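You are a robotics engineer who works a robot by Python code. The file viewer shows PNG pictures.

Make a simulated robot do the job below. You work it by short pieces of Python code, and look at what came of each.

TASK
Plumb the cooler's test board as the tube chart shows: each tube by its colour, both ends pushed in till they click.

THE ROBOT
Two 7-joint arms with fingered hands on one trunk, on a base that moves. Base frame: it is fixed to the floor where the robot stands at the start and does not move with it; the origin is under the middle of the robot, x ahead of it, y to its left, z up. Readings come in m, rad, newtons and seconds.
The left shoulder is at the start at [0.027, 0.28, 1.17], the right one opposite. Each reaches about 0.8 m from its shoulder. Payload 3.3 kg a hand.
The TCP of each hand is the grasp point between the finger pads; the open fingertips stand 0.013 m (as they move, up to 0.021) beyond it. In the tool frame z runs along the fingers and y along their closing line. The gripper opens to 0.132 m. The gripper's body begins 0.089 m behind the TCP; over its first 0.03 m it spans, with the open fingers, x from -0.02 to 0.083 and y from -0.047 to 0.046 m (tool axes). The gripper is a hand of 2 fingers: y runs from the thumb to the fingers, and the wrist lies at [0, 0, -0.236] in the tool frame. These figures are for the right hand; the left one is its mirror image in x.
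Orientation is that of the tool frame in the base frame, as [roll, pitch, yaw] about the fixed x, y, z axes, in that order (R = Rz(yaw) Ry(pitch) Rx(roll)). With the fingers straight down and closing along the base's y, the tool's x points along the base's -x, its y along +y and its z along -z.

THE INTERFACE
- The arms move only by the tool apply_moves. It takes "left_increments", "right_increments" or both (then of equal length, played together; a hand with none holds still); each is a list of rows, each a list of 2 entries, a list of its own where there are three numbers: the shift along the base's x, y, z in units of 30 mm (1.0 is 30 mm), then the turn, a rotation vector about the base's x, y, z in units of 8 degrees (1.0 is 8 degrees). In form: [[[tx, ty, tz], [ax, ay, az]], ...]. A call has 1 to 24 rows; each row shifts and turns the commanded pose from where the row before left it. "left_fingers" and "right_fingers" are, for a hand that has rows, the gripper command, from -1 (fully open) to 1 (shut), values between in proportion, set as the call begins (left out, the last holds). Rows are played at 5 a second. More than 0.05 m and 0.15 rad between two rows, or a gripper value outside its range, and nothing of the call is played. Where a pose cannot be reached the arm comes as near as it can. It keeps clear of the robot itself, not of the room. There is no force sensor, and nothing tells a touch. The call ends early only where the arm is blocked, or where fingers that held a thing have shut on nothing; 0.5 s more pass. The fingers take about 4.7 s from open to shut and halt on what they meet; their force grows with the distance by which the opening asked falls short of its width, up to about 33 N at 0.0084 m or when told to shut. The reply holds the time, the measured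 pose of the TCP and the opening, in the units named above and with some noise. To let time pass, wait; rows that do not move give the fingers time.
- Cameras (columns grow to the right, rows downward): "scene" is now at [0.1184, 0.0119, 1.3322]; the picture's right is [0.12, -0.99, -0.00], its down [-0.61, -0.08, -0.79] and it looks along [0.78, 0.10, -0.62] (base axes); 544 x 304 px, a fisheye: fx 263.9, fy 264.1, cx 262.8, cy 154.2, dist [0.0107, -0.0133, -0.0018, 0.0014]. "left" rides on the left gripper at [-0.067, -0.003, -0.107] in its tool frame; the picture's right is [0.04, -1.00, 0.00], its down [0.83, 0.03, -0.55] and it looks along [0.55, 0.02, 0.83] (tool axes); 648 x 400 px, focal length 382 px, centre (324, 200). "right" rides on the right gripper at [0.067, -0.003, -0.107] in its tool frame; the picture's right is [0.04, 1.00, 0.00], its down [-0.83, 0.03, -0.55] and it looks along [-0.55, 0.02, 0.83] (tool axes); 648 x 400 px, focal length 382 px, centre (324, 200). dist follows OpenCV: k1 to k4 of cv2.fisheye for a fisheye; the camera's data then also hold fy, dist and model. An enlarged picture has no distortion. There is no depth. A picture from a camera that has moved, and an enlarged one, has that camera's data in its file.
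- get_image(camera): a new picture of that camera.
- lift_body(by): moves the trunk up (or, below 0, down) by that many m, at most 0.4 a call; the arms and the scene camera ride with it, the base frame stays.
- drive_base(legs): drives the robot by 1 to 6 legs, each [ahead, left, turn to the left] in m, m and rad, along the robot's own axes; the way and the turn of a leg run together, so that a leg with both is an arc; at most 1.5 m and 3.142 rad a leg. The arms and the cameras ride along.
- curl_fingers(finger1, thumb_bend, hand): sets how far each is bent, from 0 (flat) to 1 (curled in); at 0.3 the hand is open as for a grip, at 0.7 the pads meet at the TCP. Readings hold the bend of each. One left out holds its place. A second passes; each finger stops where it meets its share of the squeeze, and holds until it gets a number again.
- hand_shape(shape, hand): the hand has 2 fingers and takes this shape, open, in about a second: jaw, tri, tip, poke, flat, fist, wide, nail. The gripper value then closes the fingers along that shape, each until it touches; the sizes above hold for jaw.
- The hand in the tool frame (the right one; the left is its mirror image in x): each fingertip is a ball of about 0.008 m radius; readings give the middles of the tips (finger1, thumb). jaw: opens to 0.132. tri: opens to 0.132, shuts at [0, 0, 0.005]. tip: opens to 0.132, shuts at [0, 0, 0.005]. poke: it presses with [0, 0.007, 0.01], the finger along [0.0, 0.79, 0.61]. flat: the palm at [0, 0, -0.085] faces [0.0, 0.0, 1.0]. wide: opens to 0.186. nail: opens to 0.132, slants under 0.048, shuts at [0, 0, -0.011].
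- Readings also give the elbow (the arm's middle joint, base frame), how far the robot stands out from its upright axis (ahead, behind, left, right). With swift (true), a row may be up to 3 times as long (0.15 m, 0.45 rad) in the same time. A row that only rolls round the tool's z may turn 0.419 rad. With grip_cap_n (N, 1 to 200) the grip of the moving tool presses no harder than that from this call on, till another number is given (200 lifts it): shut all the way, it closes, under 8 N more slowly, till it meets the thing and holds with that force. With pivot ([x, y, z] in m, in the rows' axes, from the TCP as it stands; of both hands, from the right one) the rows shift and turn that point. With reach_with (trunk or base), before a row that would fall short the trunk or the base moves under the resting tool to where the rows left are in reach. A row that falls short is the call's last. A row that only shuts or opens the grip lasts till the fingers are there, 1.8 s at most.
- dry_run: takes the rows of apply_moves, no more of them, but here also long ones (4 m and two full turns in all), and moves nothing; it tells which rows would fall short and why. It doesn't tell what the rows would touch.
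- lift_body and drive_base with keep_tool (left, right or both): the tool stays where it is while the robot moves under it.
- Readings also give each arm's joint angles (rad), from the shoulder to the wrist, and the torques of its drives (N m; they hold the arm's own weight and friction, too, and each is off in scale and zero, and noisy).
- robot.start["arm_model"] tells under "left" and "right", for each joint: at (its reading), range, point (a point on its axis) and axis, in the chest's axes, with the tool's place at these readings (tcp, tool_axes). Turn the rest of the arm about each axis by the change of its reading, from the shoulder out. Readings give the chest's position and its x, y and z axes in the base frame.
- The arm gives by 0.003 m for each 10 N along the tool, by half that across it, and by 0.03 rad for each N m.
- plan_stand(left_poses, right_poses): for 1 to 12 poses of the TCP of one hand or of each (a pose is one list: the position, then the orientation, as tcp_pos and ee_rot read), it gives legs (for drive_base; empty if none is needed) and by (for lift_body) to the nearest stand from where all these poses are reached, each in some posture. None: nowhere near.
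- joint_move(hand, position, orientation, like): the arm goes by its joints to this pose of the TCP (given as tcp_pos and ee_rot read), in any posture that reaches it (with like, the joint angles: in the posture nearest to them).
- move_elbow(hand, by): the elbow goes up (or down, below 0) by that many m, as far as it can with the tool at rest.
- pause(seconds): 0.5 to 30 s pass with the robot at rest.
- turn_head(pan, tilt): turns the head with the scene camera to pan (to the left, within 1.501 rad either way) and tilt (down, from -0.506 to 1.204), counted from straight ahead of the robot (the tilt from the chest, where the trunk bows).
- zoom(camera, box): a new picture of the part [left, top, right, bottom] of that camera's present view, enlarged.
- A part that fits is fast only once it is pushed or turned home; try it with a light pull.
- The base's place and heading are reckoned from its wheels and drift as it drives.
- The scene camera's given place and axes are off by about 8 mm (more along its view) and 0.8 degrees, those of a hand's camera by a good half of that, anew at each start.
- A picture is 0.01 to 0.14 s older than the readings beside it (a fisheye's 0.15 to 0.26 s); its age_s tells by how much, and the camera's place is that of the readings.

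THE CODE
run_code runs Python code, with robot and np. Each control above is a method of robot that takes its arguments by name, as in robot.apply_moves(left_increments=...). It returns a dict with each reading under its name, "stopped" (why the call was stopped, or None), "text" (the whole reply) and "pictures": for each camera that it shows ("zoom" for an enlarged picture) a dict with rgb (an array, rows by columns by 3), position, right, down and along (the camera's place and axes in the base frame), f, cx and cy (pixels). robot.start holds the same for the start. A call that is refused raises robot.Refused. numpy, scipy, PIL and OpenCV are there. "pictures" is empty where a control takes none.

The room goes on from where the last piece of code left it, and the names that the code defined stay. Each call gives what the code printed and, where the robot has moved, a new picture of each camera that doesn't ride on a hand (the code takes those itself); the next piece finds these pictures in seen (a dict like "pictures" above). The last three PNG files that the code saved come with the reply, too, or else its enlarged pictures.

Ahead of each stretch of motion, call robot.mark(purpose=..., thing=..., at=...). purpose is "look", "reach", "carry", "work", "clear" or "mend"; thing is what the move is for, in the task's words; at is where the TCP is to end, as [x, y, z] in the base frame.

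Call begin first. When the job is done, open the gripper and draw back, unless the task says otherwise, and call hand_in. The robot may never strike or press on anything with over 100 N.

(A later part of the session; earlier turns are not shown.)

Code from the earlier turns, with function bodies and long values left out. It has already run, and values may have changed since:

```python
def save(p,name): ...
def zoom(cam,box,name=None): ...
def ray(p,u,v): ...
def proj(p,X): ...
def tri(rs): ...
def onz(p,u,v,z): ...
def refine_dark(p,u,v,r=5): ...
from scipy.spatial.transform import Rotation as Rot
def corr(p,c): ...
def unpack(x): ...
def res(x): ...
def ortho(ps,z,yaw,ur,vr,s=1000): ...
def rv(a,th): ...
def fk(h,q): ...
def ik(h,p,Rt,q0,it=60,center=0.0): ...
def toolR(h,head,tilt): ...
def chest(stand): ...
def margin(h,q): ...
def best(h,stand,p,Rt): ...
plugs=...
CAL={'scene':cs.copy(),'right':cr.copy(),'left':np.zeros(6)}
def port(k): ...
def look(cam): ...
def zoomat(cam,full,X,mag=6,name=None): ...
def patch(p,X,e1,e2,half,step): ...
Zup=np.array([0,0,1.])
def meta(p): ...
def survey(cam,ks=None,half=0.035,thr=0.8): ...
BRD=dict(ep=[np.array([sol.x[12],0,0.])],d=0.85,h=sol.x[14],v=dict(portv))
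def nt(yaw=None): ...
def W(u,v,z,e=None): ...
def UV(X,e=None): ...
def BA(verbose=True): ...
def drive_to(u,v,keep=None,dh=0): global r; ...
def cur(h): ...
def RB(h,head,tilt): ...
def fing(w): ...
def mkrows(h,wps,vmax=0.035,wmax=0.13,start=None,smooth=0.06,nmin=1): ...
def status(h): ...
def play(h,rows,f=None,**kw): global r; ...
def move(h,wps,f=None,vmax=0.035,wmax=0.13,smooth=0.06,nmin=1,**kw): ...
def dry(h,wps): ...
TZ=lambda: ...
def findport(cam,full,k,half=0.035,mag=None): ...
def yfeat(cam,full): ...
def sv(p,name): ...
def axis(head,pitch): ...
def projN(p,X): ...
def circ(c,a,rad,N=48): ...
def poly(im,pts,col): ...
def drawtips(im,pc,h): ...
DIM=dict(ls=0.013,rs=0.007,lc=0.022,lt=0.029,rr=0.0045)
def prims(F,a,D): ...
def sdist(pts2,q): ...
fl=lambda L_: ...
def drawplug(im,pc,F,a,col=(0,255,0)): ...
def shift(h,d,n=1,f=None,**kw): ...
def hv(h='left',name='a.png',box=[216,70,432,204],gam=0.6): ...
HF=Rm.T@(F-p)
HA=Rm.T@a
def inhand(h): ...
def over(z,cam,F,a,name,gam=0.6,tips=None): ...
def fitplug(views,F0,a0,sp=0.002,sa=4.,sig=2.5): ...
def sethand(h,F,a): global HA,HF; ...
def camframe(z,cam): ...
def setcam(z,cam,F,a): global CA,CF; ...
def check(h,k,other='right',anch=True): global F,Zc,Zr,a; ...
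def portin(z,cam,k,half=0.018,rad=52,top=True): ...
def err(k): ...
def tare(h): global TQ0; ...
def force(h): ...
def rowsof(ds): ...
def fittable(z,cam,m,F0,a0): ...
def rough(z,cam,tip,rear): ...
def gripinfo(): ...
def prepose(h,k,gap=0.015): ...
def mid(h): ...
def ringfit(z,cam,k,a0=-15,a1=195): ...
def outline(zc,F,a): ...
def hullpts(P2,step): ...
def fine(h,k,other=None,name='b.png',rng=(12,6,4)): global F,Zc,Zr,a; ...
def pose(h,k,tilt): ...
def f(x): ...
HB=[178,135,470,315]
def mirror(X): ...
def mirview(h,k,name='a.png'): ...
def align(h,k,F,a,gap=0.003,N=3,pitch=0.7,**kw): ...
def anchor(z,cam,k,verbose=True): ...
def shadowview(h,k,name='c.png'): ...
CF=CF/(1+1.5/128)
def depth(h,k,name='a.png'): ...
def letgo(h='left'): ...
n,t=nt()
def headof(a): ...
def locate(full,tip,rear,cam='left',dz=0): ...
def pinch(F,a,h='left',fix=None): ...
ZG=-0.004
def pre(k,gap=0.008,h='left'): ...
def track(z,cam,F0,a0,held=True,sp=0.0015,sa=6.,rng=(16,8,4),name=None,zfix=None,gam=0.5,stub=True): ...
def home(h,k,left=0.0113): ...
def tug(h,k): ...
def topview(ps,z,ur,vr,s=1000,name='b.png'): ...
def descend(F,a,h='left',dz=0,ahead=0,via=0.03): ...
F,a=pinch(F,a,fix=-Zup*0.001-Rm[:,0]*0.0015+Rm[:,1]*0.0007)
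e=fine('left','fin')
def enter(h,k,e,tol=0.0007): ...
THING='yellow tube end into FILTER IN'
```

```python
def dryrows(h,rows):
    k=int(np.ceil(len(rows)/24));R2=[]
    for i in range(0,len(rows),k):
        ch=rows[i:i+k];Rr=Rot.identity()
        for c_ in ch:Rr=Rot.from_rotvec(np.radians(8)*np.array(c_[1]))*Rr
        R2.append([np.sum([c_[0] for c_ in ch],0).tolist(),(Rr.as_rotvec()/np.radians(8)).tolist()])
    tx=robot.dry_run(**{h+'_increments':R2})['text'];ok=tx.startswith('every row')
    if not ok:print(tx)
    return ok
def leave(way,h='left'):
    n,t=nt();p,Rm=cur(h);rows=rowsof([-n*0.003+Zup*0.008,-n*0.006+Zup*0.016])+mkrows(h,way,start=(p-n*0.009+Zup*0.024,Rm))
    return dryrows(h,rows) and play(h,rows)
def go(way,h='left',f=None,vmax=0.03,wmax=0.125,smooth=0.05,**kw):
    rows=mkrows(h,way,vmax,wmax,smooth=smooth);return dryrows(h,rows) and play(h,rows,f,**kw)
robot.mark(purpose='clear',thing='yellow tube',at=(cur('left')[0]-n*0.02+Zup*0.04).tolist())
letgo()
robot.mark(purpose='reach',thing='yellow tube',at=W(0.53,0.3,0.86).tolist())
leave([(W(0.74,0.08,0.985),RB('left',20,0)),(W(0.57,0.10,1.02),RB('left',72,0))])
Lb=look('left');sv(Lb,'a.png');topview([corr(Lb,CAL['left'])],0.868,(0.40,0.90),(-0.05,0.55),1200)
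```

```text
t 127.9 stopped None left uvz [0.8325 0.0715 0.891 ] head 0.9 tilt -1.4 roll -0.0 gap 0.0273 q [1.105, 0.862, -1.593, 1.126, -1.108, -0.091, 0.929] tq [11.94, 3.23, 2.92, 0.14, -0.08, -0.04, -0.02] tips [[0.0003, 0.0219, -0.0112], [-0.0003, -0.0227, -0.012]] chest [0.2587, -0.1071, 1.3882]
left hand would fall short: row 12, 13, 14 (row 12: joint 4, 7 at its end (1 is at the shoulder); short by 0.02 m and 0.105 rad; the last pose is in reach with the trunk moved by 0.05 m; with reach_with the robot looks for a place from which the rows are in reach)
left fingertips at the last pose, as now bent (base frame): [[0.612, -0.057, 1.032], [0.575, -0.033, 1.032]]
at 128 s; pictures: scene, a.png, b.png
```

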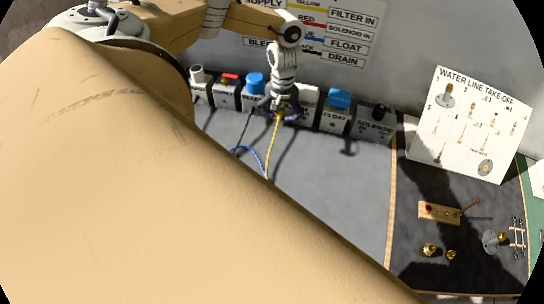

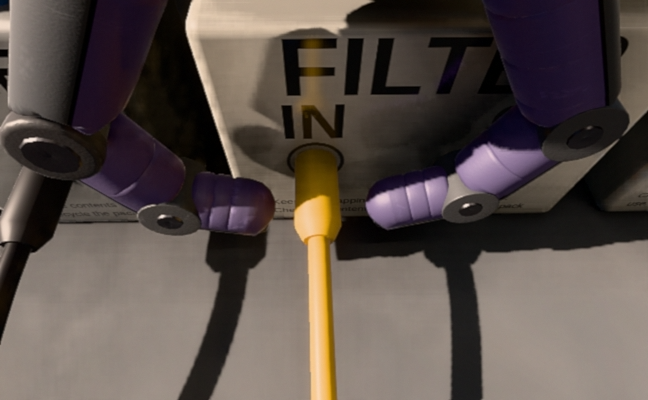

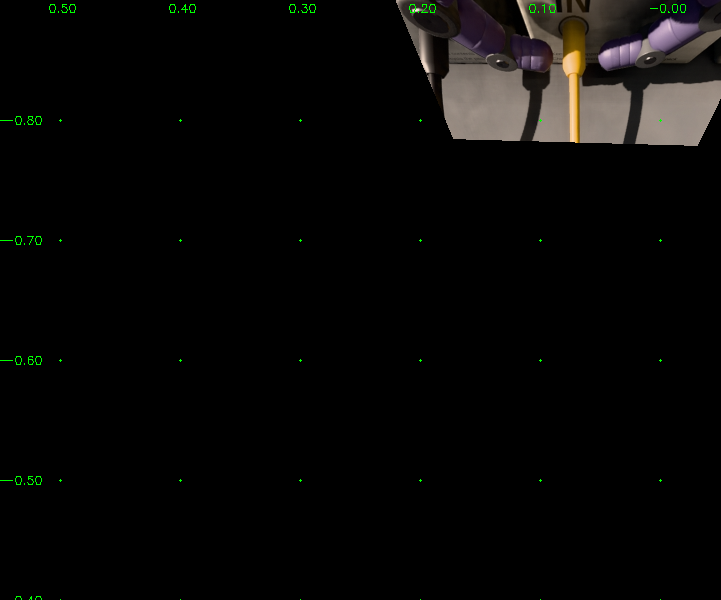

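```python
ok=leave([(W(0.75,0.08,0.975),RB('left',15,0)),(W(0.585,0.11,0.985),RB('left',60,-3))])
Lb=look('left');sv(Lb,'a.png');topview([corr(Lb,CAL['left'])],0.868,(0.40,0.90),(-0.05,0.55),1200)
```

```text
left hand would fall short: row 12 (row 12: joint 4 at its end (1 is at the shoulder); short by 0.012 m and 0.052 rad; the last pose is in reach with the trunk moved by 0.05 m; with reach_with the robot looks for a place from which the rows are in reach)
left fingertips at the last pose, as now bent (base frame): [[0.627, -0.054, 0.996], [0.595, -0.023, 0.996]]
at 128 s; pictures: scene, a.png, b.png
```

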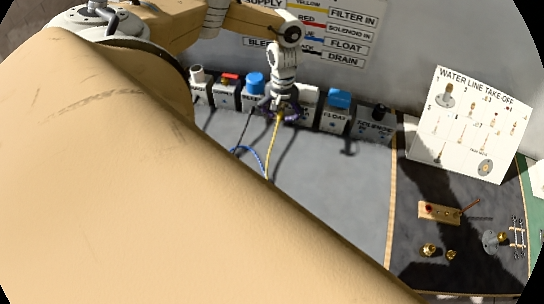

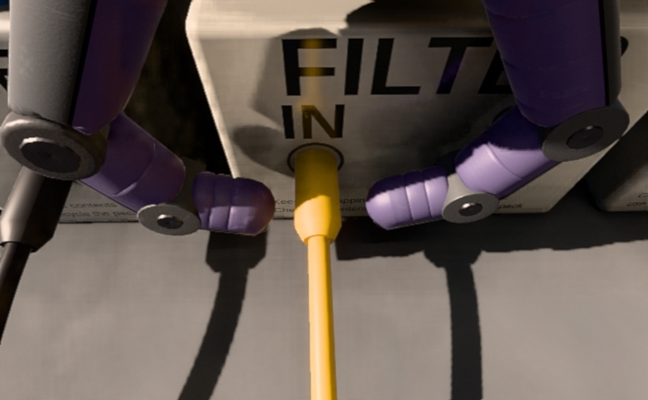

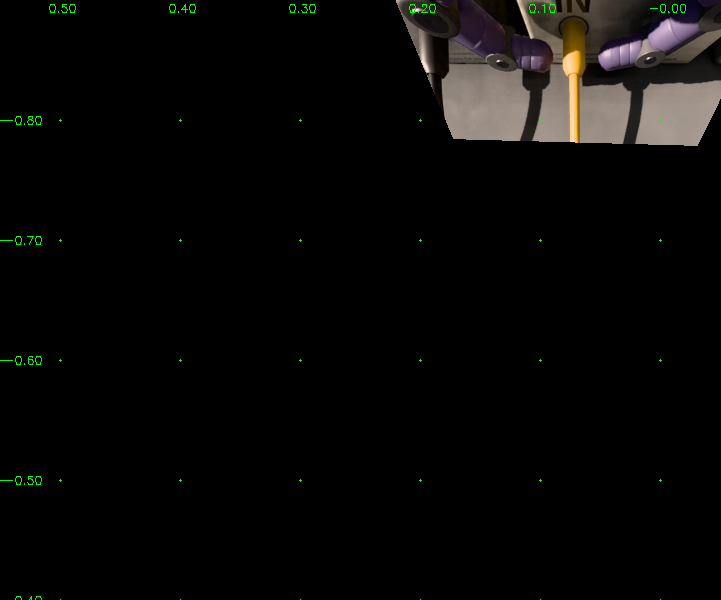

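```python
ok=leave([(W(0.75,0.09,0.975),RB('left',15,-3)),(W(0.60,0.15,0.975),RB('left',62,-14))])
if ok:Lb=look('left');sv(Lb,'a.png');topview([corr(Lb,CAL['left'])],0.868,(0.40,0.90),(-0.05,0.55),1200)
```

```text
t 130.9 stopped None left uvz [0.5991 0.1501 0.9772] head 62.0 tilt -14.0 roll 0.2 gap 0.0276 q [0.82, 1.628, -1.595, 2.402, -0.77, -0.339, 2.285] tq [2.59, 6.03, 1.57, 1.81, 0.3, 0.11, -0.04] tips [[0.0003, 0.0219, -0.0112], [-0.0003, -0.0227, -0.012]] chest [0.2578, -0.105, 1.3892]
at 131 s; pictures: scene, a.png, b.png
```

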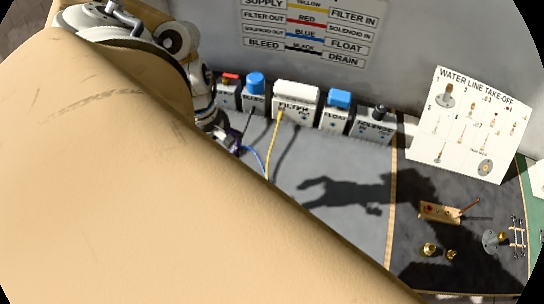

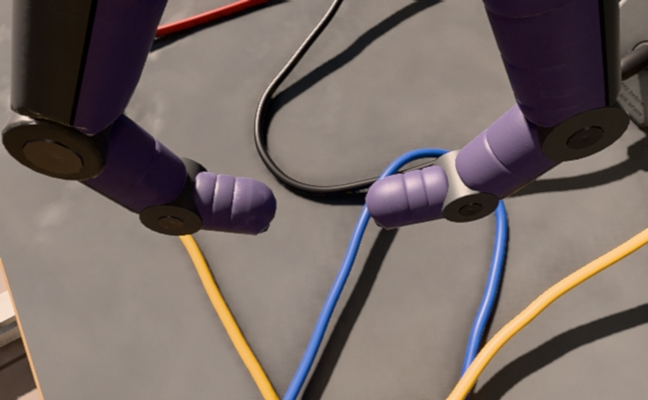

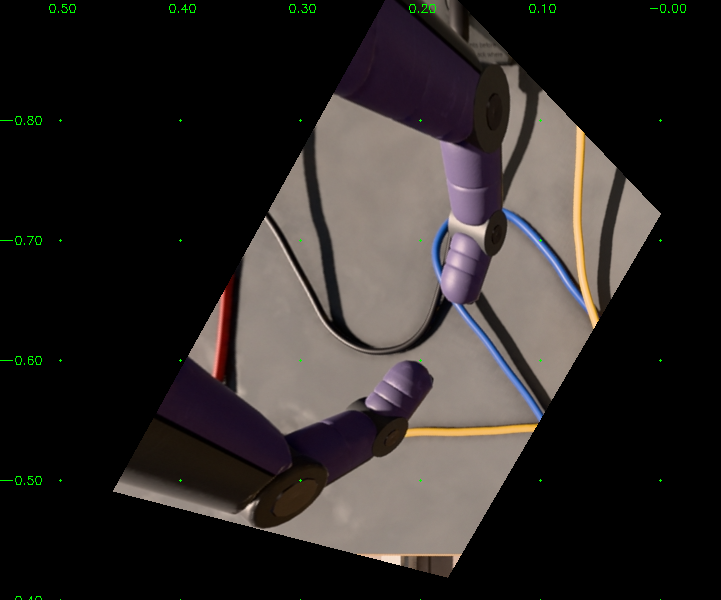

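```python
ok=go([(W(0.54,0.235,0.915),RB('left',90,-3))],vmax=0.022)
if ok:Lb=look('left');sv(Lb,'a.png')
```

```text
t 132.7 stopped None left uvz [0.5404 0.2328 0.913 ] head 89.7 tilt -3.0 roll -0.0 gap 0.0276 q [0.489, 1.566, -1.936, 2.351, -0.124, -0.742, 2.328] tq [1.13, 7.02, -0.41, 2.65, -0.09, 0.09, 0.01] tips [[0.0003, 0.0219, -0.0112], [-0.0003, -0.0227, -0.012]] chest [0.2576, -0.1047, 1.3892]
at 133 s; pictures: scene, a.png
```

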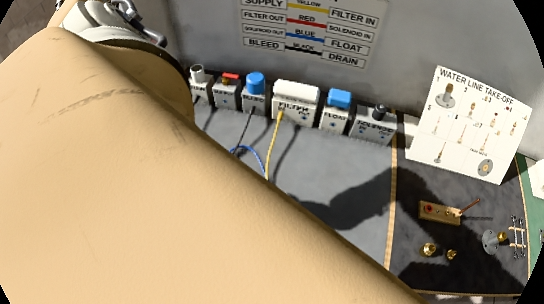

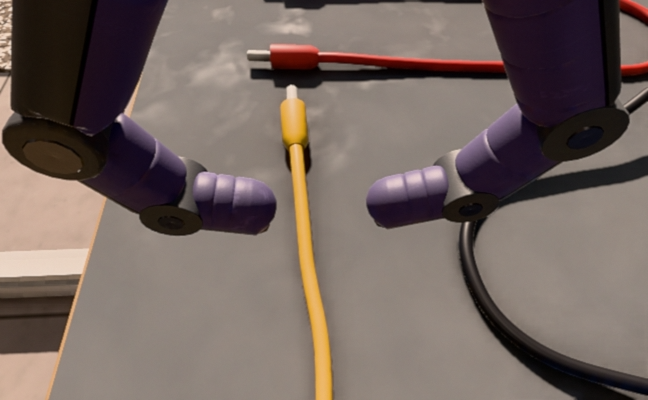

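```python
F,a=locate(Lb,(291,89),(296,146))
F,a=descend(F,a,via=0.025)
```

```text
plug [0.5291 0.3298 0.8696] 93.1 1.1 0.95
t 134.8 stopped None left uvz [0.5299 0.3142 0.8609] head 93.3 tilt 0.3 roll -0.0 gap 0.0277 q [0.316, 1.48, -2.065, 2.054, 0.209, -0.565, 2.234] tq [-0.39, 7.38, -1.44, 2.49, -0.01, 0.2, 0.04] tips [[0.0003, 0.0219, -0.0112], [-0.0006, -0.0222, -0.0108]] chest [0.2576, -0.1045, 1.3893]
force u,v,z [-0.4  0.2  1.7]
in tool [ 0.0155  0.0014 -0.0087] [ 0.9998  0.0053 -0.0188] 0.86
at 135 s; pictures: scene, c.png, b.png
```

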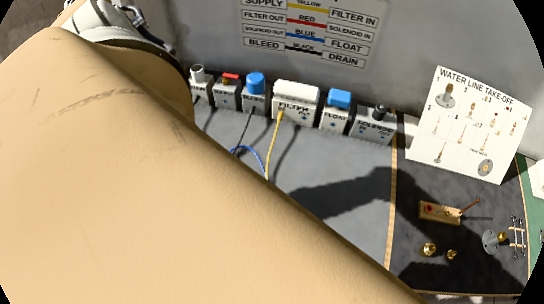

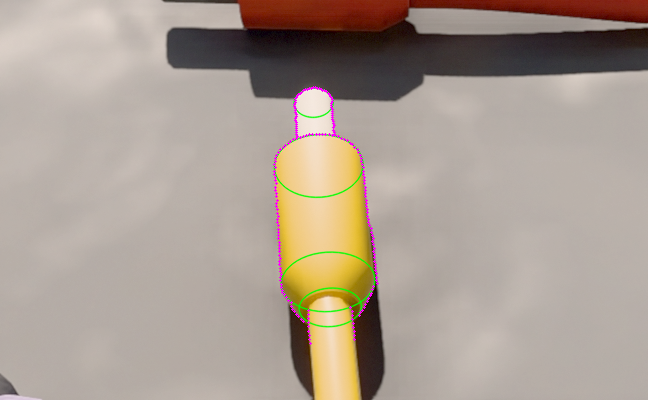

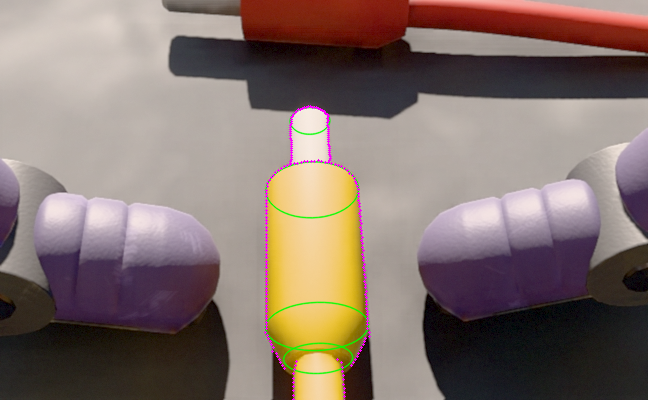

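```python
p,Rm=cur('left');F,a=pinch(F,a,fix=-Zup*0.0018-Rm[:,0]*0.0015)
Bm=np.array([[0.0407,-0.9992,0],[0.833,0.034,-0.552],[0.552,0.0225,0.8335]]).T
def cam2tool():
    global HF,HA,CF
    CF=CF*0.1277/CF[2];c=CAL['left'];B=Bm@Rot.from_rotvec(c[:3]).as_matrix();HF=np.array([-0.0672,-0.0026,-0.1067])+Bm@c[3:]+B@CF;HA=B@CA;print(HF,HA)
cam2tool()
robot.mark(purpose='carry',thing='yellow tube',at=(port('supply')-n*0.017-Zup*0.011).tolist())
play('left',rowsof([Zup*0.005,Zup*0.008]));p,Rm=cur('left')
def pre(k,gap=0.007,h='left',hd=0):
    Ri=RB(h,hd,-1.0);n,t=nt();return port(k)-n*(DIM['ls']+gap)-Ri@HF,Ri
T,Ri=pre('supply',hd=-1)
ok=go([(p+Zup*0.04+n*0.025,RB('left',82,0)),(W(0.66,0.295,0.93),RB('left',45,0)),(W(0.755,0.26,0.92),RB('left',8,0)),(T-n*0.022+Zup*0.005,Ri),(T,Ri)],vmax=0.02,wmax=0.11,f=1.0,grip_cap_n=15,smooth=0.04)
Lb=look('left');sv(Lb,'a.png')
if ok:e=fine('left','supply',rng=(20,8,4));shadowview('left','supply')
```

```text
t 135.5 stopped None left uvz [0.5296 0.3143 0.8597] head 93.3 tilt 0.3 roll -0.1 gap 0.0286 q [0.318, 1.477, -2.063, 2.054, 0.202, -0.571, 2.239] tq [1.26, 6.66, -0.78, 2.66, 0.35, 0.65, -0.01] tips [[0.0005, 0.0221, -0.0123], [0.0, -0.022, -0.0115]] chest [0.2567, -0.1036, 1.3896]
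t 137.1 stopped None left uvz [0.5289 0.3123 0.8596] head 93.3 tilt 0.2 roll -0.1 gap 0.0135 q [0.318, 1.471, -2.061, 2.053, 0.202, -0.571, 2.241] tq [0.32, 7.81, -1.56, 1.49, -0.07, 0.0, -0.01] tips [[-0.0003, 0.012, -0.0116], [-0.0006, -0.0149, -0.0127]] chest [0.2567, -0.1041, 1.3895]
in tool [ 0.0178  0.0007 -0.0104] [ 0.9997 -0.0175 -0.0197] 0.86 [0.0025 0.0129 0.1282] [0.0582 0.8407 0.5384]
[ 0.0157 -0.0005 -0.0114] [ 0.9998 -0.017  -0.0194]
t 138.1 stopped None left uvz [0.5291 0.3122 0.869 ] head 93.3 tilt 0.2 roll -0.0 gap 0.0117 q [0.318, 1.511, -2.058, 2.1, 0.201, -0.579, 2.222] tq [-0.8, 8.61, -1.94, 1.73, -0.02, 0.02, -0.01] tips [[-0.0003, 0.012, -0.0116], [0.0005, -0.0158, -0.0131]] chest [0.2571, -0.1039, 1.3895]
t 142.4 stopped None left uvz [0.8125 0.2542 0.8946] head -1.2 tilt -1.1 roll 0.0 gap 0.0088 q [0.794, 1.321, -1.431, 1.325, -0.942, -0.017, 0.634] tq [6.22, 8.41, 2.73, -0.43, -0.02, -0.13, 0.01] tips [[-0.0001, 0.0114, -0.0121], [0.0001, -0.0127, -0.0117]] chest [0.2577, -0.1058, 1.3891]
anchor left [-0.0006 -0.0005  0.0013] 1.0 0.009
tip-port [-0.0054  0.0017  0.0026] head 1.1 pitch 3.0 q 0.99 CF [0.0027 0.0127 0.1277] CA [0.0814 0.866  0.4934]
at 144 s; pictures: scene, a.png, b.png, c.png
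```

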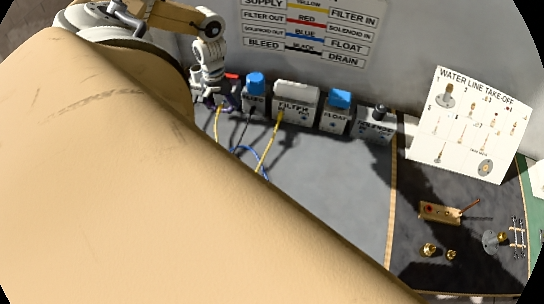

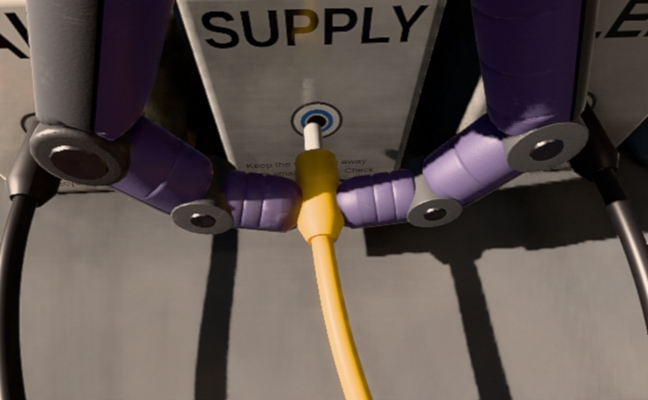

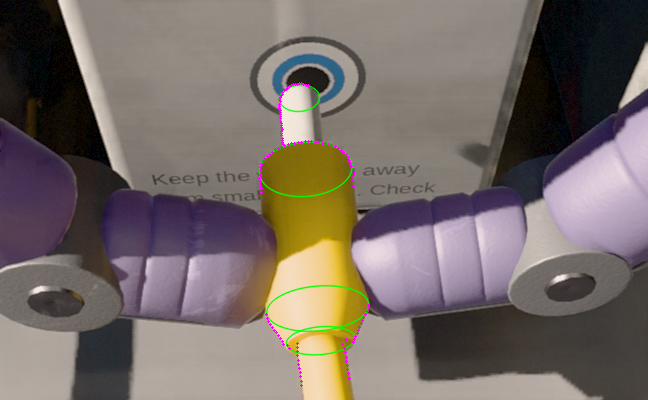

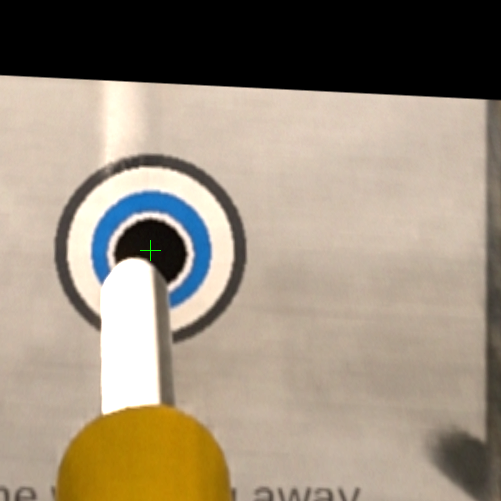

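```python
THING='yellow tube end into SUPPLY'
def closein(h,k,e):
    n,t=nt();d=-(0.95*t*e[1]+0.9*Zup*e[2])+n*(-e[0]-0.002);play(h,rowsof([d/2]*2));e=fine(h,k);shadowview(h,k);return e
e=closein('left','supply',e);enter('left','supply',e)
```

```text
t 145.8 stopped None left uvz [0.8151 0.2524 0.891 ] head -1.2 tilt -1.1 roll -0.1 gap 0.0088 q [0.798, 1.306, -1.433, 1.3, -0.942, -0.016, 0.625] tq [6.7, 8.17, 2.63, -0.28, 0.0, -0.11, -0.01] tips [[-0.0001, 0.0114, -0.0121], [0.0001, -0.0127, -0.0117]] chest [0.2577, -0.1059, 1.3891]
anchor left [-0.0014 -0.0003  0.0014] 0.95 0.00909
tip-port [-0.0023  0.0002  0.0002] head 1.2 pitch 3.1 q 0.99 CF [0.0027 0.0127 0.1277] CA [0.0829 0.8672 0.491 ]
shadow slope 0.689 z at v=0 -0.58 mm; mean [19.7  14.16] 30
t 147.3 stopped None left uvz [0.8225 0.2536 0.8921] head -1.2 tilt -1.1 roll -0.1 gap 0.0088 q [0.81, 1.29, -1.431, 1.258, -0.955, -0.003, 0.604] tq [7.78, 7.71, 3.08, -1.27, 0.17, -0.38, -0.04] tips [[-0.0001, 0.0114, -0.0121], [0.0001, -0.0127, -0.0117]] chest [0.2573, -0.1059, 1.3891]
force u,v,z [1.3 0.4 0.5]
sleeve front - port (if no slip) [-0.011   0.0001 -0.0005]
at 148 s; pictures: scene, b.png, c.png, a.png
```

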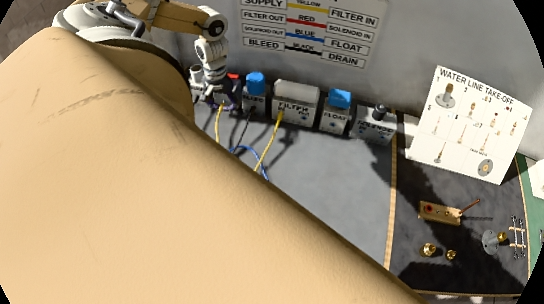

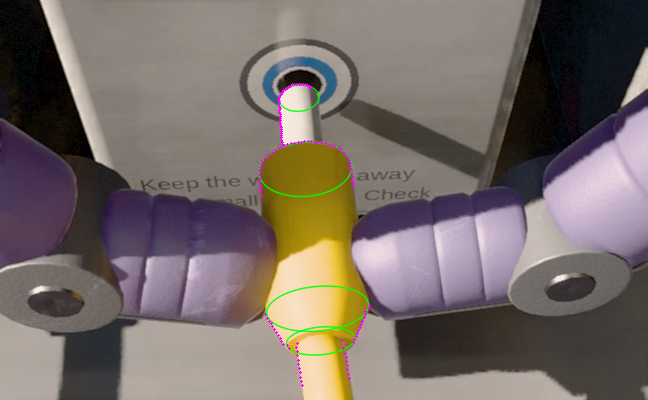

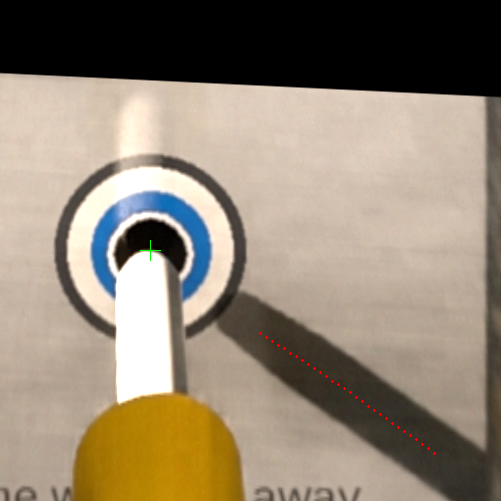

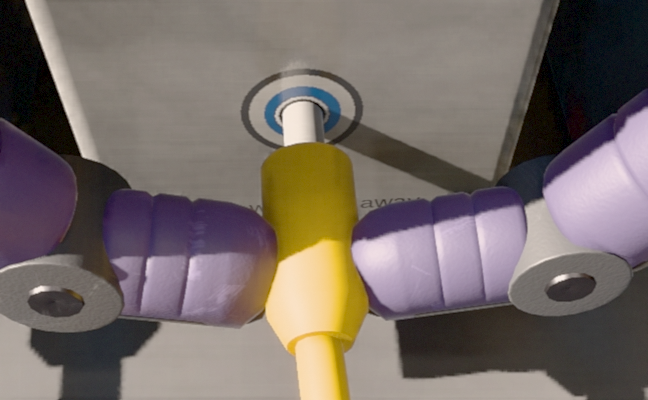

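```python
home('left','supply',0.011);tug('left','supply')
```

```text
t 149.1 stopped None left uvz [0.8336 0.2531 0.8918] head -1.4 tilt -1.4 roll -0.2 gap 0.0079 q [0.84, 1.237, -1.436, 1.134, -0.986, 0.033, 0.539] tq [12.48, 9.2, 5.37, -4.13, 3.24, -2.02, -0.06] tips [[-0.0001, 0.0114, -0.0121], [-0.0005, -0.0122, -0.012]] chest [0.2544, -0.1042, 1.3887]
force u,v,z [13.5  1.2 -1.4]
sleeve front - port (if no slip) [ 0.0013  0.0008 -0.0013]
t 150.2 stopped None left uvz [0.8319 0.2544 0.8906] head -1.2 tilt -0.9 roll -0.1 gap 0.0079 q [0.822, 1.267, -1.424, 1.204, -0.969, 0.007, 0.578] tq [4.71, 5.91, 1.08, 0.95, -1.43, 1.06, -0.06] tips [[-0.0001, 0.0114, -0.0121], [-0.0008, -0.0129, -0.0119]] chest [0.2603, -0.1052, 1.3901]
force u,v,z [-6.5 -1.4 -0.7]
sleeve front - port (if no slip) [-0.0004  0.0001 -0.001 ]
at 150 s; pictures: scene, b.png, a.png, c.png
```

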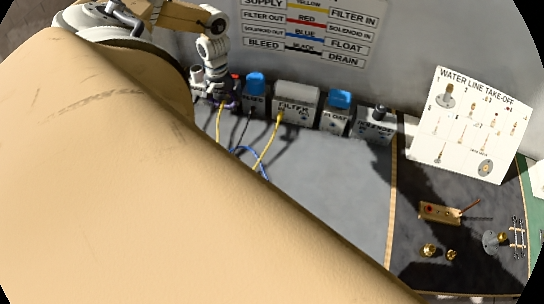

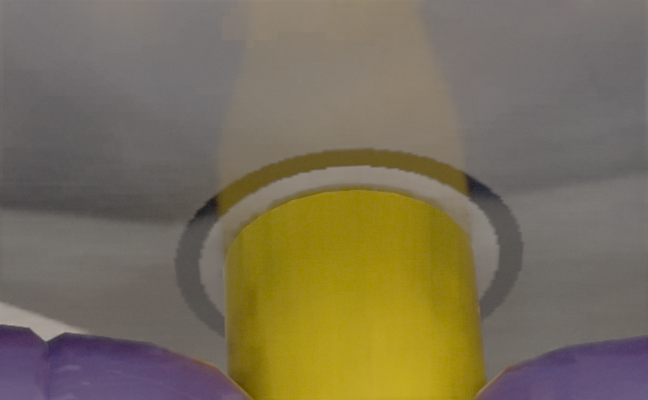

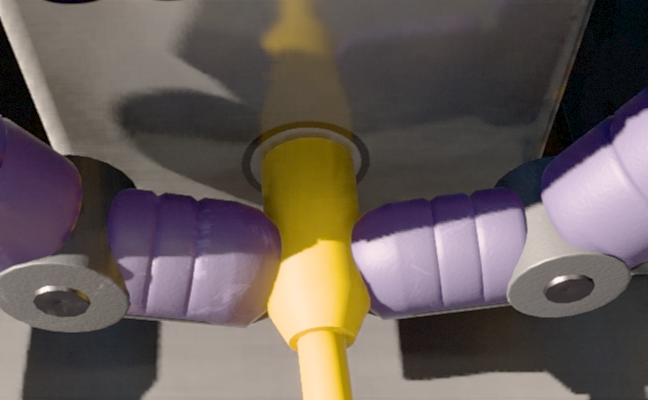

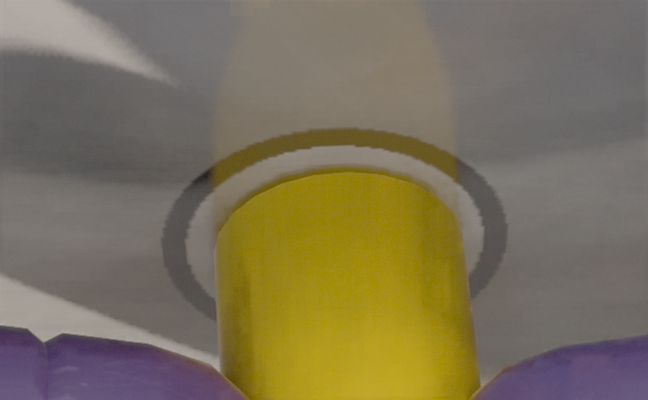

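```python
play('left',rowsof([n*0.004+Zup*0.001,n*0.004,n*0.004,n*0.0035]));force('left');depth('left','supply');hv(name='b.png',box=[280,215,388,282],gam=0.45)
play('left',rowsof([-n*0.004]*4));force('left');depth('left','supply');hv(name='c.png',box=[280,215,388,282],gam=0.45)
```

```text
t 151.2 stopped None left uvz [0.834  0.2551 0.891 ] head -1.4 tilt -1.6 roll -0.3 gap 0.0078 q [0.845, 1.227, -1.433, 1.112, -1.0, 0.037, 0.527] tq [14.87, 9.84, 6.79, -4.74, 4.85, -2.56, -0.03] tips [[-0.0001, 0.0114, -0.0121], [-0.0008, -0.0118, -0.0127]] chest [0.254, -0.1044, 1.389]
force u,v,z [19.1  0.7 -1.5]
sleeve front - port (if no slip) [ 0.0016  0.0008 -0.0009]
t 152.2 stopped None left uvz [0.8332 0.2545 0.8924] head -1.2 tilt -0.8 roll 0.0 gap 0.0077 q [0.819, 1.269, -1.417, 1.208, -0.972, 0.003, 0.576] tq [4.86, 6.28, 1.5, 1.29, -1.54, 0.94, 0.0] tips [[-0.0001, 0.0114, -0.0121], [0.0002, -0.0129, -0.012]] chest [0.2591, -0.1053, 1.3889]
force u,v,z [-6.6 -1.1  1.1]
sleeve front - port (if no slip) [-0.0002  0.0001 -0.0004]
at 152 s; pictures: scene, b.png, a.png, c.png
```

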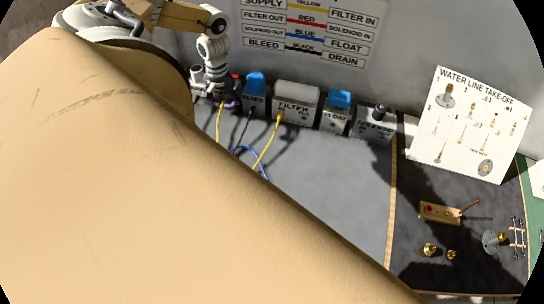

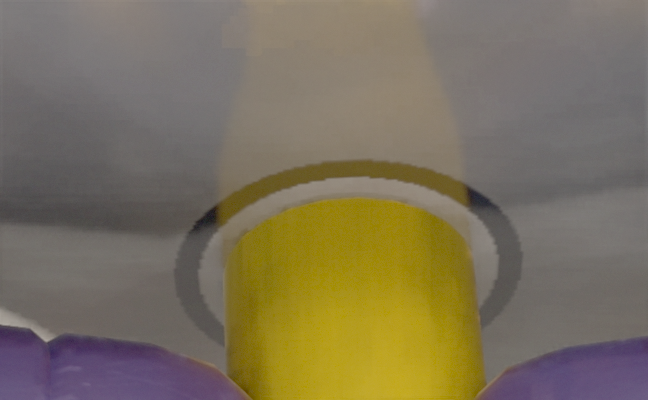

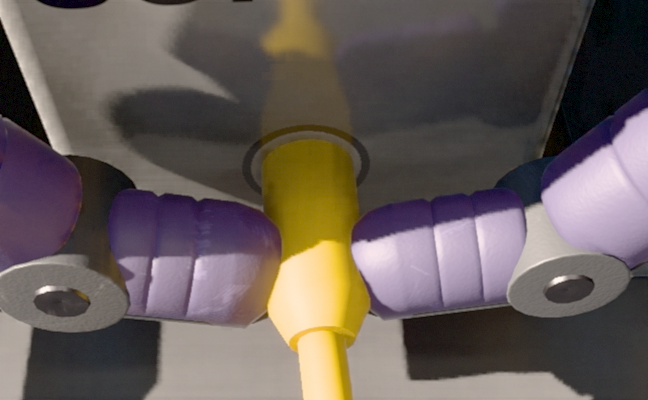

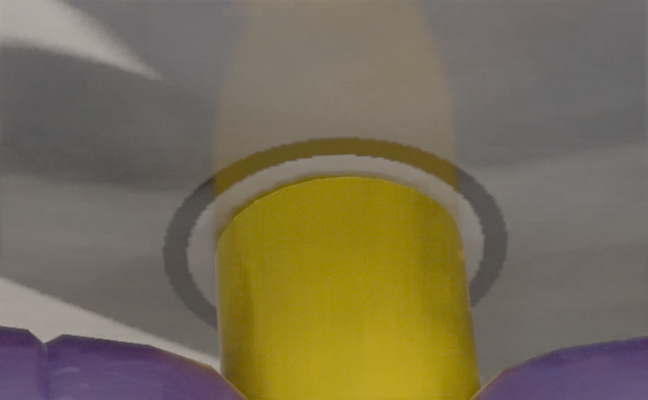

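```python
robot.mark(purpose='clear',thing='yellow tube',at=(cur('left')[0]-n*0.02+Zup*0.04).tolist())
letgo()
robot.mark(purpose='reach',thing='blue tube',at=W(0.56,-0.02,0.86).tolist())
ok=leave([(W(0.76,0.22,0.975),RB('left',-15,-3)),(W(0.66,0.13,0.985),RB('left',-125,-5))])
robot.mark(purpose='look',thing='blue tube',at=cur('left')[0].tolist())
r=robot.turn_head(pan=0.35,tilt=1.0)
Lb=look('left');Sb=look('scene');sv(Lb,'a.png');Sz=zoomat('scene',Sb,W(0.66,0.05,0.87),1.6,'c.png');topview([corr(Sz,CAL['scene']),corr(Lb,CAL['left'])],0.868,(0.40,0.90),(-0.3,0.45),1200)
```

```text
t 153.4 stopped None left uvz [0.8318 0.2544 0.8912] head -1.3 tilt -1.1 roll -0.1 gap 0.0279 q [0.824, 1.264, -1.419, 1.192, -0.979, 0.012, 0.565] tq [7.28, 7.52, 2.65, -0.49, -0.07, -0.06, -0.02] tips [[0.0008, 0.0216, -0.0111], [-0.0004, -0.0223, -0.0104]] chest [0.2585, -0.1042, 1.3893]
t 158.1 stopped None left uvz [0.6603 0.1288 0.9863] head -125.0 tilt -4.9 roll 0.0 gap 0.0285 q [1.356, 1.19, -1.85, 2.36, -1.363, -0.424, -0.351] tq [7.66, 1.11, 2.69, 1.33, -0.25, 0.0, -0.02] tips [[0.0008, 0.0216, -0.0111], [0.0004, -0.0215, -0.0109]] chest [0.2564, -0.1061, 1.3878]
at 159 s; pictures: scene, a.png, c.png, b.png
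```

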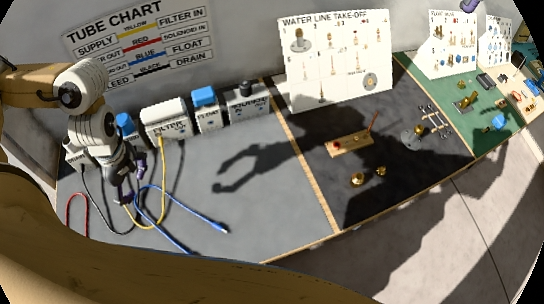

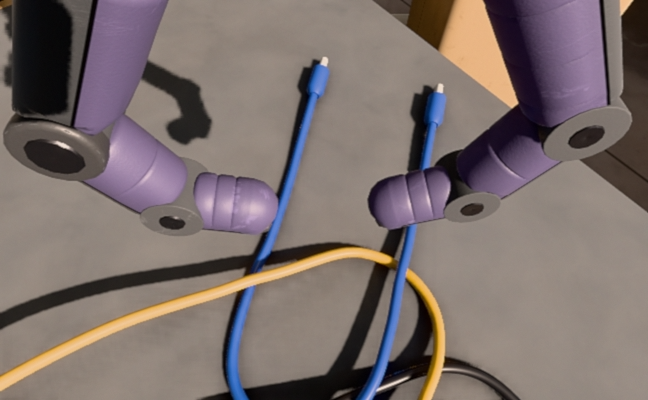

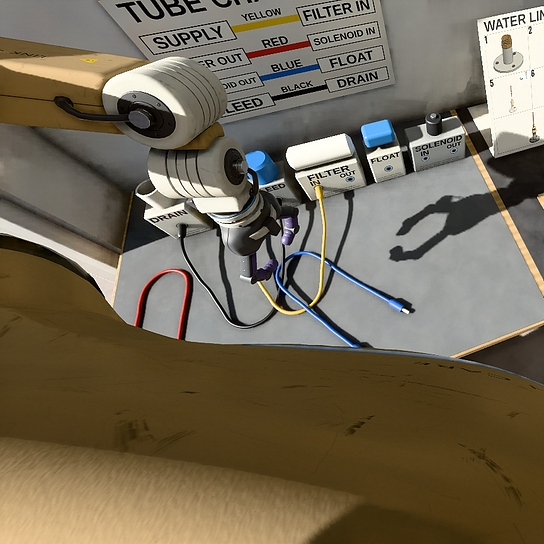

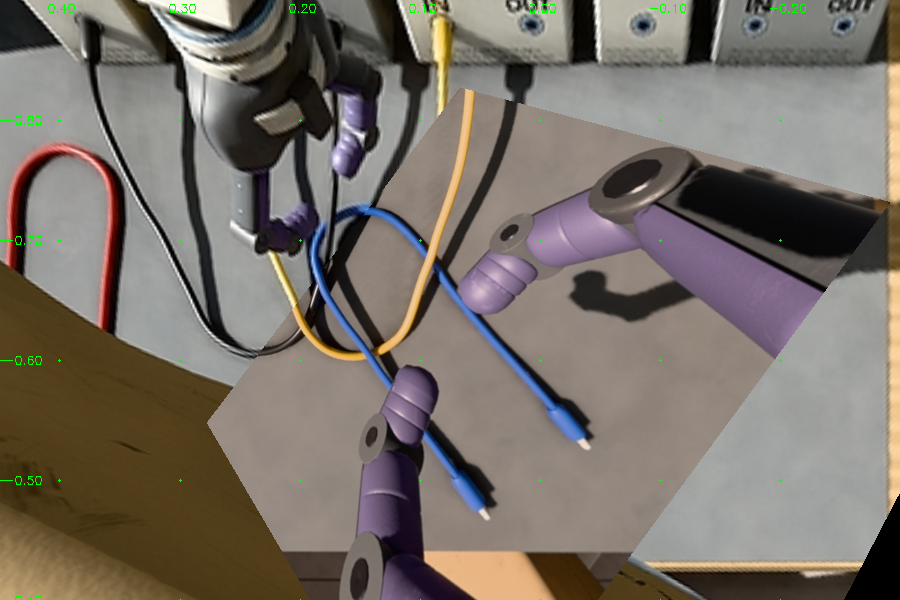

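```python
F,a=locate(Lb,(324,59),(314,93));Fb2,ab2=F,a
plugs.update(red1=(0.539,0.451,175),red2=(0.533,0.372,176),b1=(0.7,-0.03,100))
portv=dict(BRD['v'])
ks=('red1','red2','b1','fout','float','sin','sout');print(ks,'pullA pullB')
for hd_ in(-38,-50):
  for z in(1.39,):
    for u,v in((0.25,-0.14),(0.25,-0.18),(0.25,-0.22),(0.25,-0.26)):
        o=[]
        for k in ks:
            q,e=best('left',(u,v,hd_,z),*pose('left',k,-1));o.append(margin('left',q) if e<1e-3 else -e)
        for P_,R_ in(([0.66,-0.28,1.24],toolR('left',-85,45)),([0.68,-0.40,1.15],toolR('left',-85,35))):
            q,e=best('left',(u,v,hd_,z),P_,R_);o.append(margin('left',q) if e<1e-3 else -e)
        print(hd_,z,u,v,np.round(o,2))
x,y,hd_=r['robot x, y, heading'];print(UV([x,y,0]),np.degrees(hd_-BRD['ep'][-1][0]),UV(r['right_tcp_pos']))
Sz=zoomat('scene',Sb,W(0.66,-0.42,0.87),2.2,'a.png');topview([corr(Sz,CAL['scene'])],0.863,(0.40,1.0),(-0.8,-0.1),1000)
```

```text
plug [ 0.5408 -0.0281  0.8697] -139.2 1.0 0.99
('red1', 'red2', 'b1', 'fout', 'float', 'sin', 'sout') pullA pullB
-38 1.39 0.25 -0.14 [0.64 0.43 0.33 0.42 0.39 0.57 0.33 0.17 0.49]
-38 1.39 0.25 -0.18 [0.52 0.52 0.33 0.44 0.37 0.5  0.49 0.06 0.48]
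-38 1.39 0.25 -0.22 [ 0.34  0.65  0.33  0.45  0.41  0.4   0.55 -0.01  0.47]
-38 1.39 0.25 -0.26 [-0.03  0.5   0.34  0.48  0.44  0.37  0.48 -0.02  0.37]
-50 1.39 0.25 -0.14 [ 0.28  0.52  0.34  0.53  0.42  0.37  0.5  -0.02  0.44]
-50 1.39 0.25 -0.18 [ 0.16  0.42  0.31  0.6   0.46  0.39  0.37 -0.04  0.37]
-50 1.39 0.25 -0.22 [-0.03  0.27  0.34  0.68  0.52  0.42  0.38 -0.05  0.23]
-50 1.39 0.25 -0.26 [-0.06  0.16  0.31  0.78  0.58  0.45  0.4  -0.05  0.1 ]
[ 0.2544 -0.045   0.    ] -38.7399518423393 [ 0.4356 -0.4059  1.4315]
at 159 s; pictures: c.png, a.png, b.png
```

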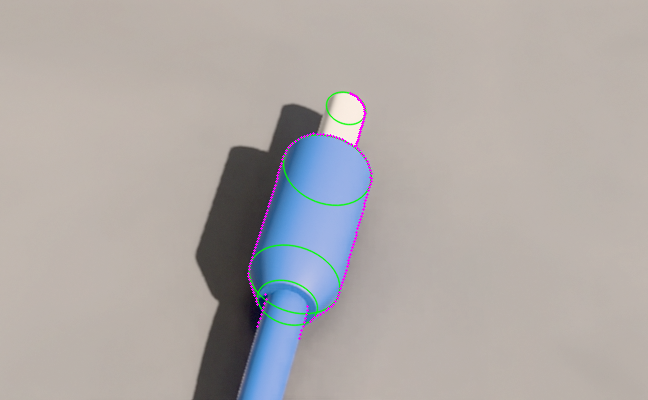

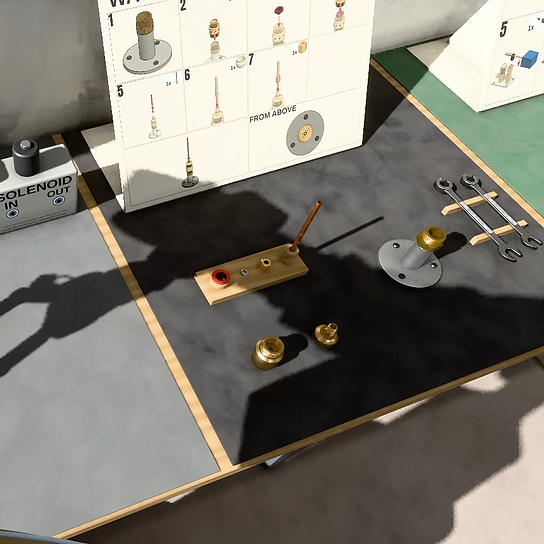

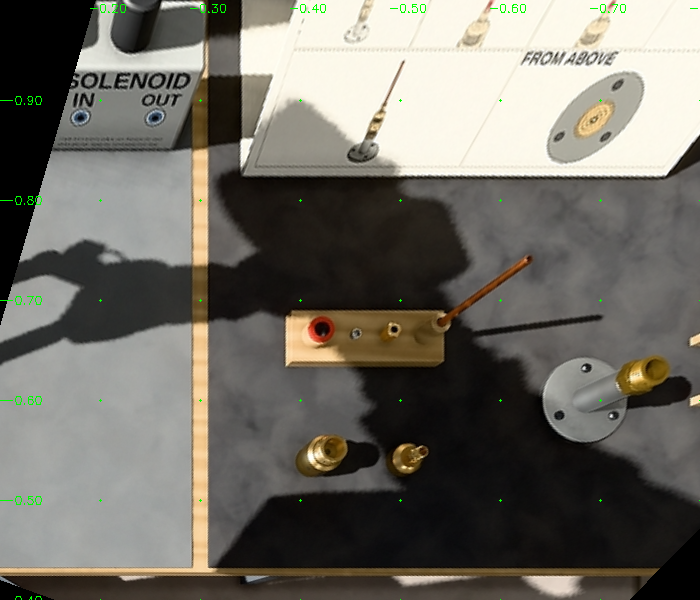

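```python
robot.mark(purpose='reach',thing='blue tube',at=(F-a*0.0165-Zup*0.011).tolist())
def descend(F,a,h='left',dz=0,ahead=0,via=0.03,pre=[]):
    hd=headof(a);Rg=RB(h,hd,0);a0=axis(hd,0);G=F-a*0.0175;G[2]=TZ()+ZG+dz;G2=G+a0*ahead
    w=pre+([(G2+Zup*via,Rg)] if via else [])+[(G2+Zup*0.007,Rg)]
    rows=mkrows(h,w,0.02,0.12)+rowsof([-Zup*0.005-a0*ahead*0.4,-Zup*0.002-a0*ahead*0.6])
    if not dryrows(h,rows):return F,a
    tare(h);play(h,rows)
    z=zoom(h,HB);F,a,ql=track(z,h,F,a,held=False,sp=0.003,zfix=F[2],name='b.png',rng=(24,10,4));sethand(h,F,a);print('in tool',HF,HA,round(ql,2));return F,a
ZG=-0.0045
F,a=descend(F,a,via=0.04)
```

```text
t 162.9 stopped None left uvz [ 0.5532 -0.0183  0.859 ] head -139.2 tilt -0.2 roll -0.0 gap 0.0299 q [1.065, 0.475, -1.99, 1.899, -1.072, -0.635, -0.396] tq [8.65, 0.11, 1.43, 1.33, 0.15, -0.06, -0.05] tips [[-0.0003, 0.0217, -0.0119], [0.0003, -0.0219, -0.0125]] chest [0.2561, -0.108, 1.3895]
in tool [ 0.0162  0.0008 -0.0114] [ 0.9999 -0.0028 -0.011 ] 1.0
at 163 s; pictures: scene, b.png
```

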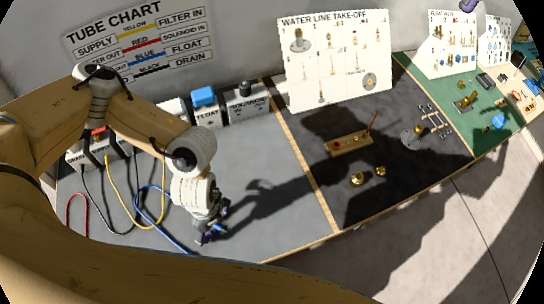

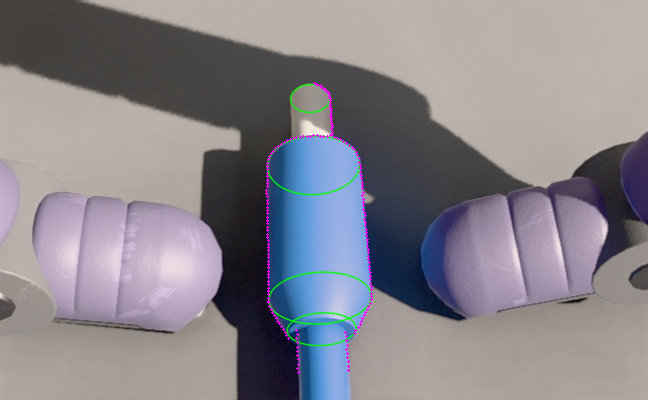

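```python
F,a=pinch(F,a);cam2tool()
robot.mark(purpose='carry',thing='blue tube',at=(port('sout')-n*0.017-Zup*0.011).tolist())
play('left',rowsof([Zup*0.005,Zup*0.008]));p,Rm=cur('left')
ok=go([(W(0.585,-0.06,0.895),RB('left',-125,0)),(W(0.68,-0.14,0.90),RB('left',-100,3))],vmax=0.018,wmax=0.1,f=1.0,grip_cap_n=18)
def overview(X=None,mag=1.7):
    global Sb
    Sb=look('scene');return zoomat('scene',Sb,W(0.68,0.03,0.87) if X is None else X,mag,'c.png')
overview();hv(box=HB)
```

```text
t 164.8 stopped None left uvz [ 0.5548 -0.0195  0.858 ] head -139.2 tilt -0.2 roll -0.1 gap 0.0131 q [1.065, 0.475, -1.99, 1.895, -1.068, -0.637, -0.398] tq [7.89, -0.08, 1.01, 2.16, -0.27, 0.21, 0.02] tips [[-0.0003, 0.0098, -0.0134], [-0.0004, -0.0164, -0.0132]] chest [0.2567, -0.1077, 1.3882]
in tool [ 0.0158  0.0017 -0.0117] [0.9919 0.0297 0.1232] 0.52 [0.0019 0.0136 0.1277] [0.0116 0.7563 0.6541]
[ 0.0163  0.0001 -0.0119] [0.992  0.0301 0.1235]
t 165.7 stopped None left uvz [ 0.5536 -0.0189  0.8717] head -139.2 tilt -0.2 roll -0.0 gap 0.0093 q [1.091, 0.478, -1.977, 1.948, -1.117, -0.628, -0.342] tq [10.47, -0.03, 2.48, 2.47, -0.13, 0.01, 0.01] tips [[0.0001, 0.0105, -0.0114], [0.0001, -0.0154, -0.0106]] chest [0.2568, -0.1073, 1.3881]
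t 168.5 stopped None left uvz [ 0.6794 -0.1392  0.9   ] head -99.9 tilt 3.1 roll -0.0 gap 0.008 q [1.201, 0.374, -1.737, 1.353, -1.141, -0.271, -0.127] tq [14.1, -0.71, 3.63, 1.05, 0.3, -0.13, 0.01] tips [[0.0001, 0.0095, -0.0119], [-0.0003, -0.0145, -0.0123]] chest [0.2567, -0.1076, 1.3884]
at 169 s; pictures: scene, c.png, a.png
```

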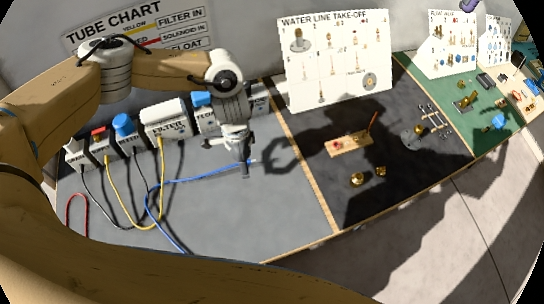

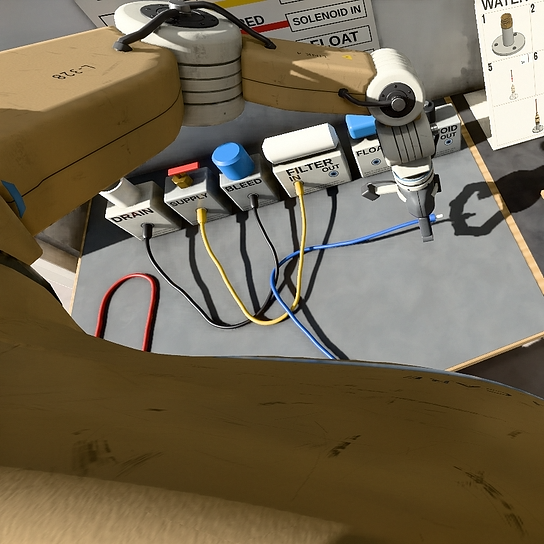

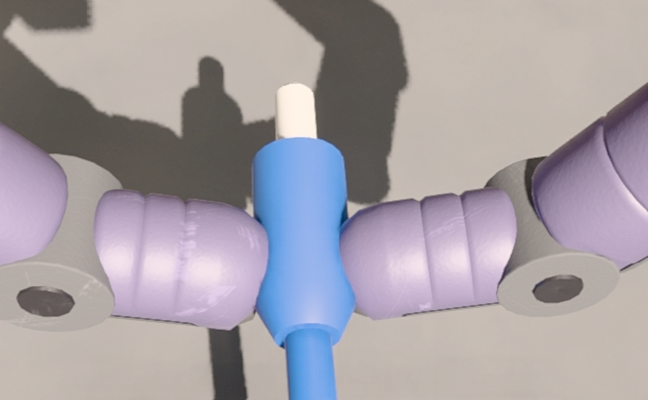

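```python
tare('left');x,y,hd_=r['robot x, y, heading']
drive_to(0.254,-0.162,dh=hd_-BRD['ep'][-1][0]);status('left');force('left')
Sb=survey('scene',half=0.03,thr=0.78);s=BA(False);n,t=nt();overview();hv(box=HB)
```

```text
stopped None base [ 0.2546 -0.1578  0.    ] -0.924
t 170.7 stopped None left uvz [ 0.6768 -0.2539  0.8999] head -99.9 tilt 3.1 roll 0.0 gap 0.0079 q [1.201, 0.375, -1.737, 1.354, -1.14, -0.269, -0.127] tq [13.86, -0.38, 3.42, 0.86, 0.02, -0.1, -0.01] tips [[0.0001, 0.0095, -0.0119], [-0.0003, -0.0145, -0.0123]] chest [0.2271, -0.2197, 1.3893]
force u,v,z [-0.   0.9  0.3]
scene [('drain', 0.43), ('supply', 0.3), ('bleed', 0.4), ('fin', 0.3), ('fout', 0.92), ('float', 0.91), ('sin', 0.85), ('sout', 0.23)]
chi2 43.0 n 184 max 0.9 h 0.9025 +- 0.0018 ep [-0.2535  0.015   0.007 ] [0.0036 0.0015 0.0032]
at 171 s; pictures: scene, c.png, a.png
```

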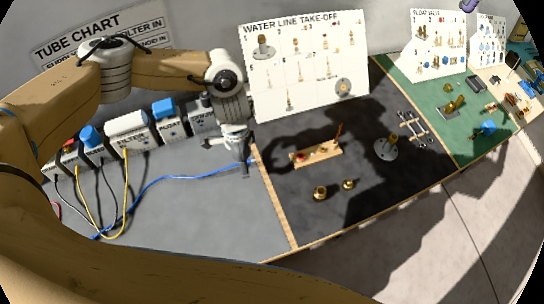

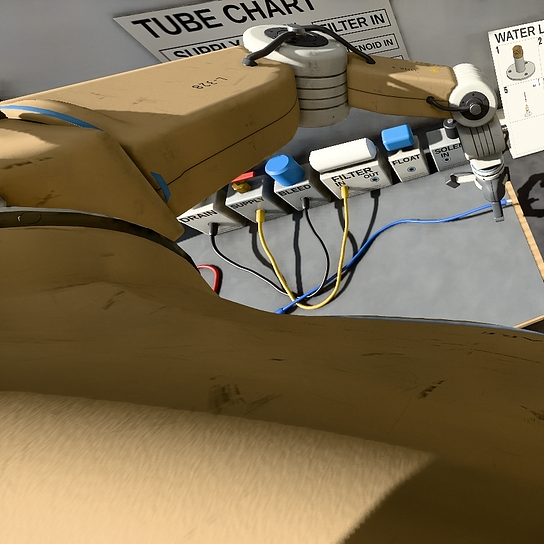

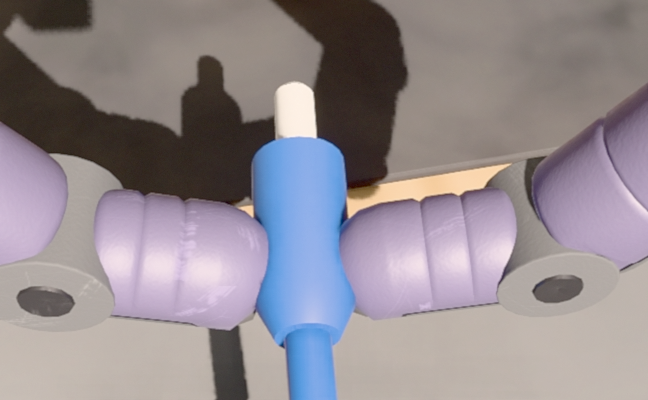

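```python
Sz=overview(W(0.66,0.14,0.87),4);Sz2=zoomat('scene',Sb,W(0.66,-0.05,0.87),1.7);topview([corr(Sz2,CAL['scene']),corr(Sz,CAL['scene'])],0.872,(0.45,0.90),(-0.35,0.40),1200)
```

```text
at 171 s; pictures: c.png, b.png
```

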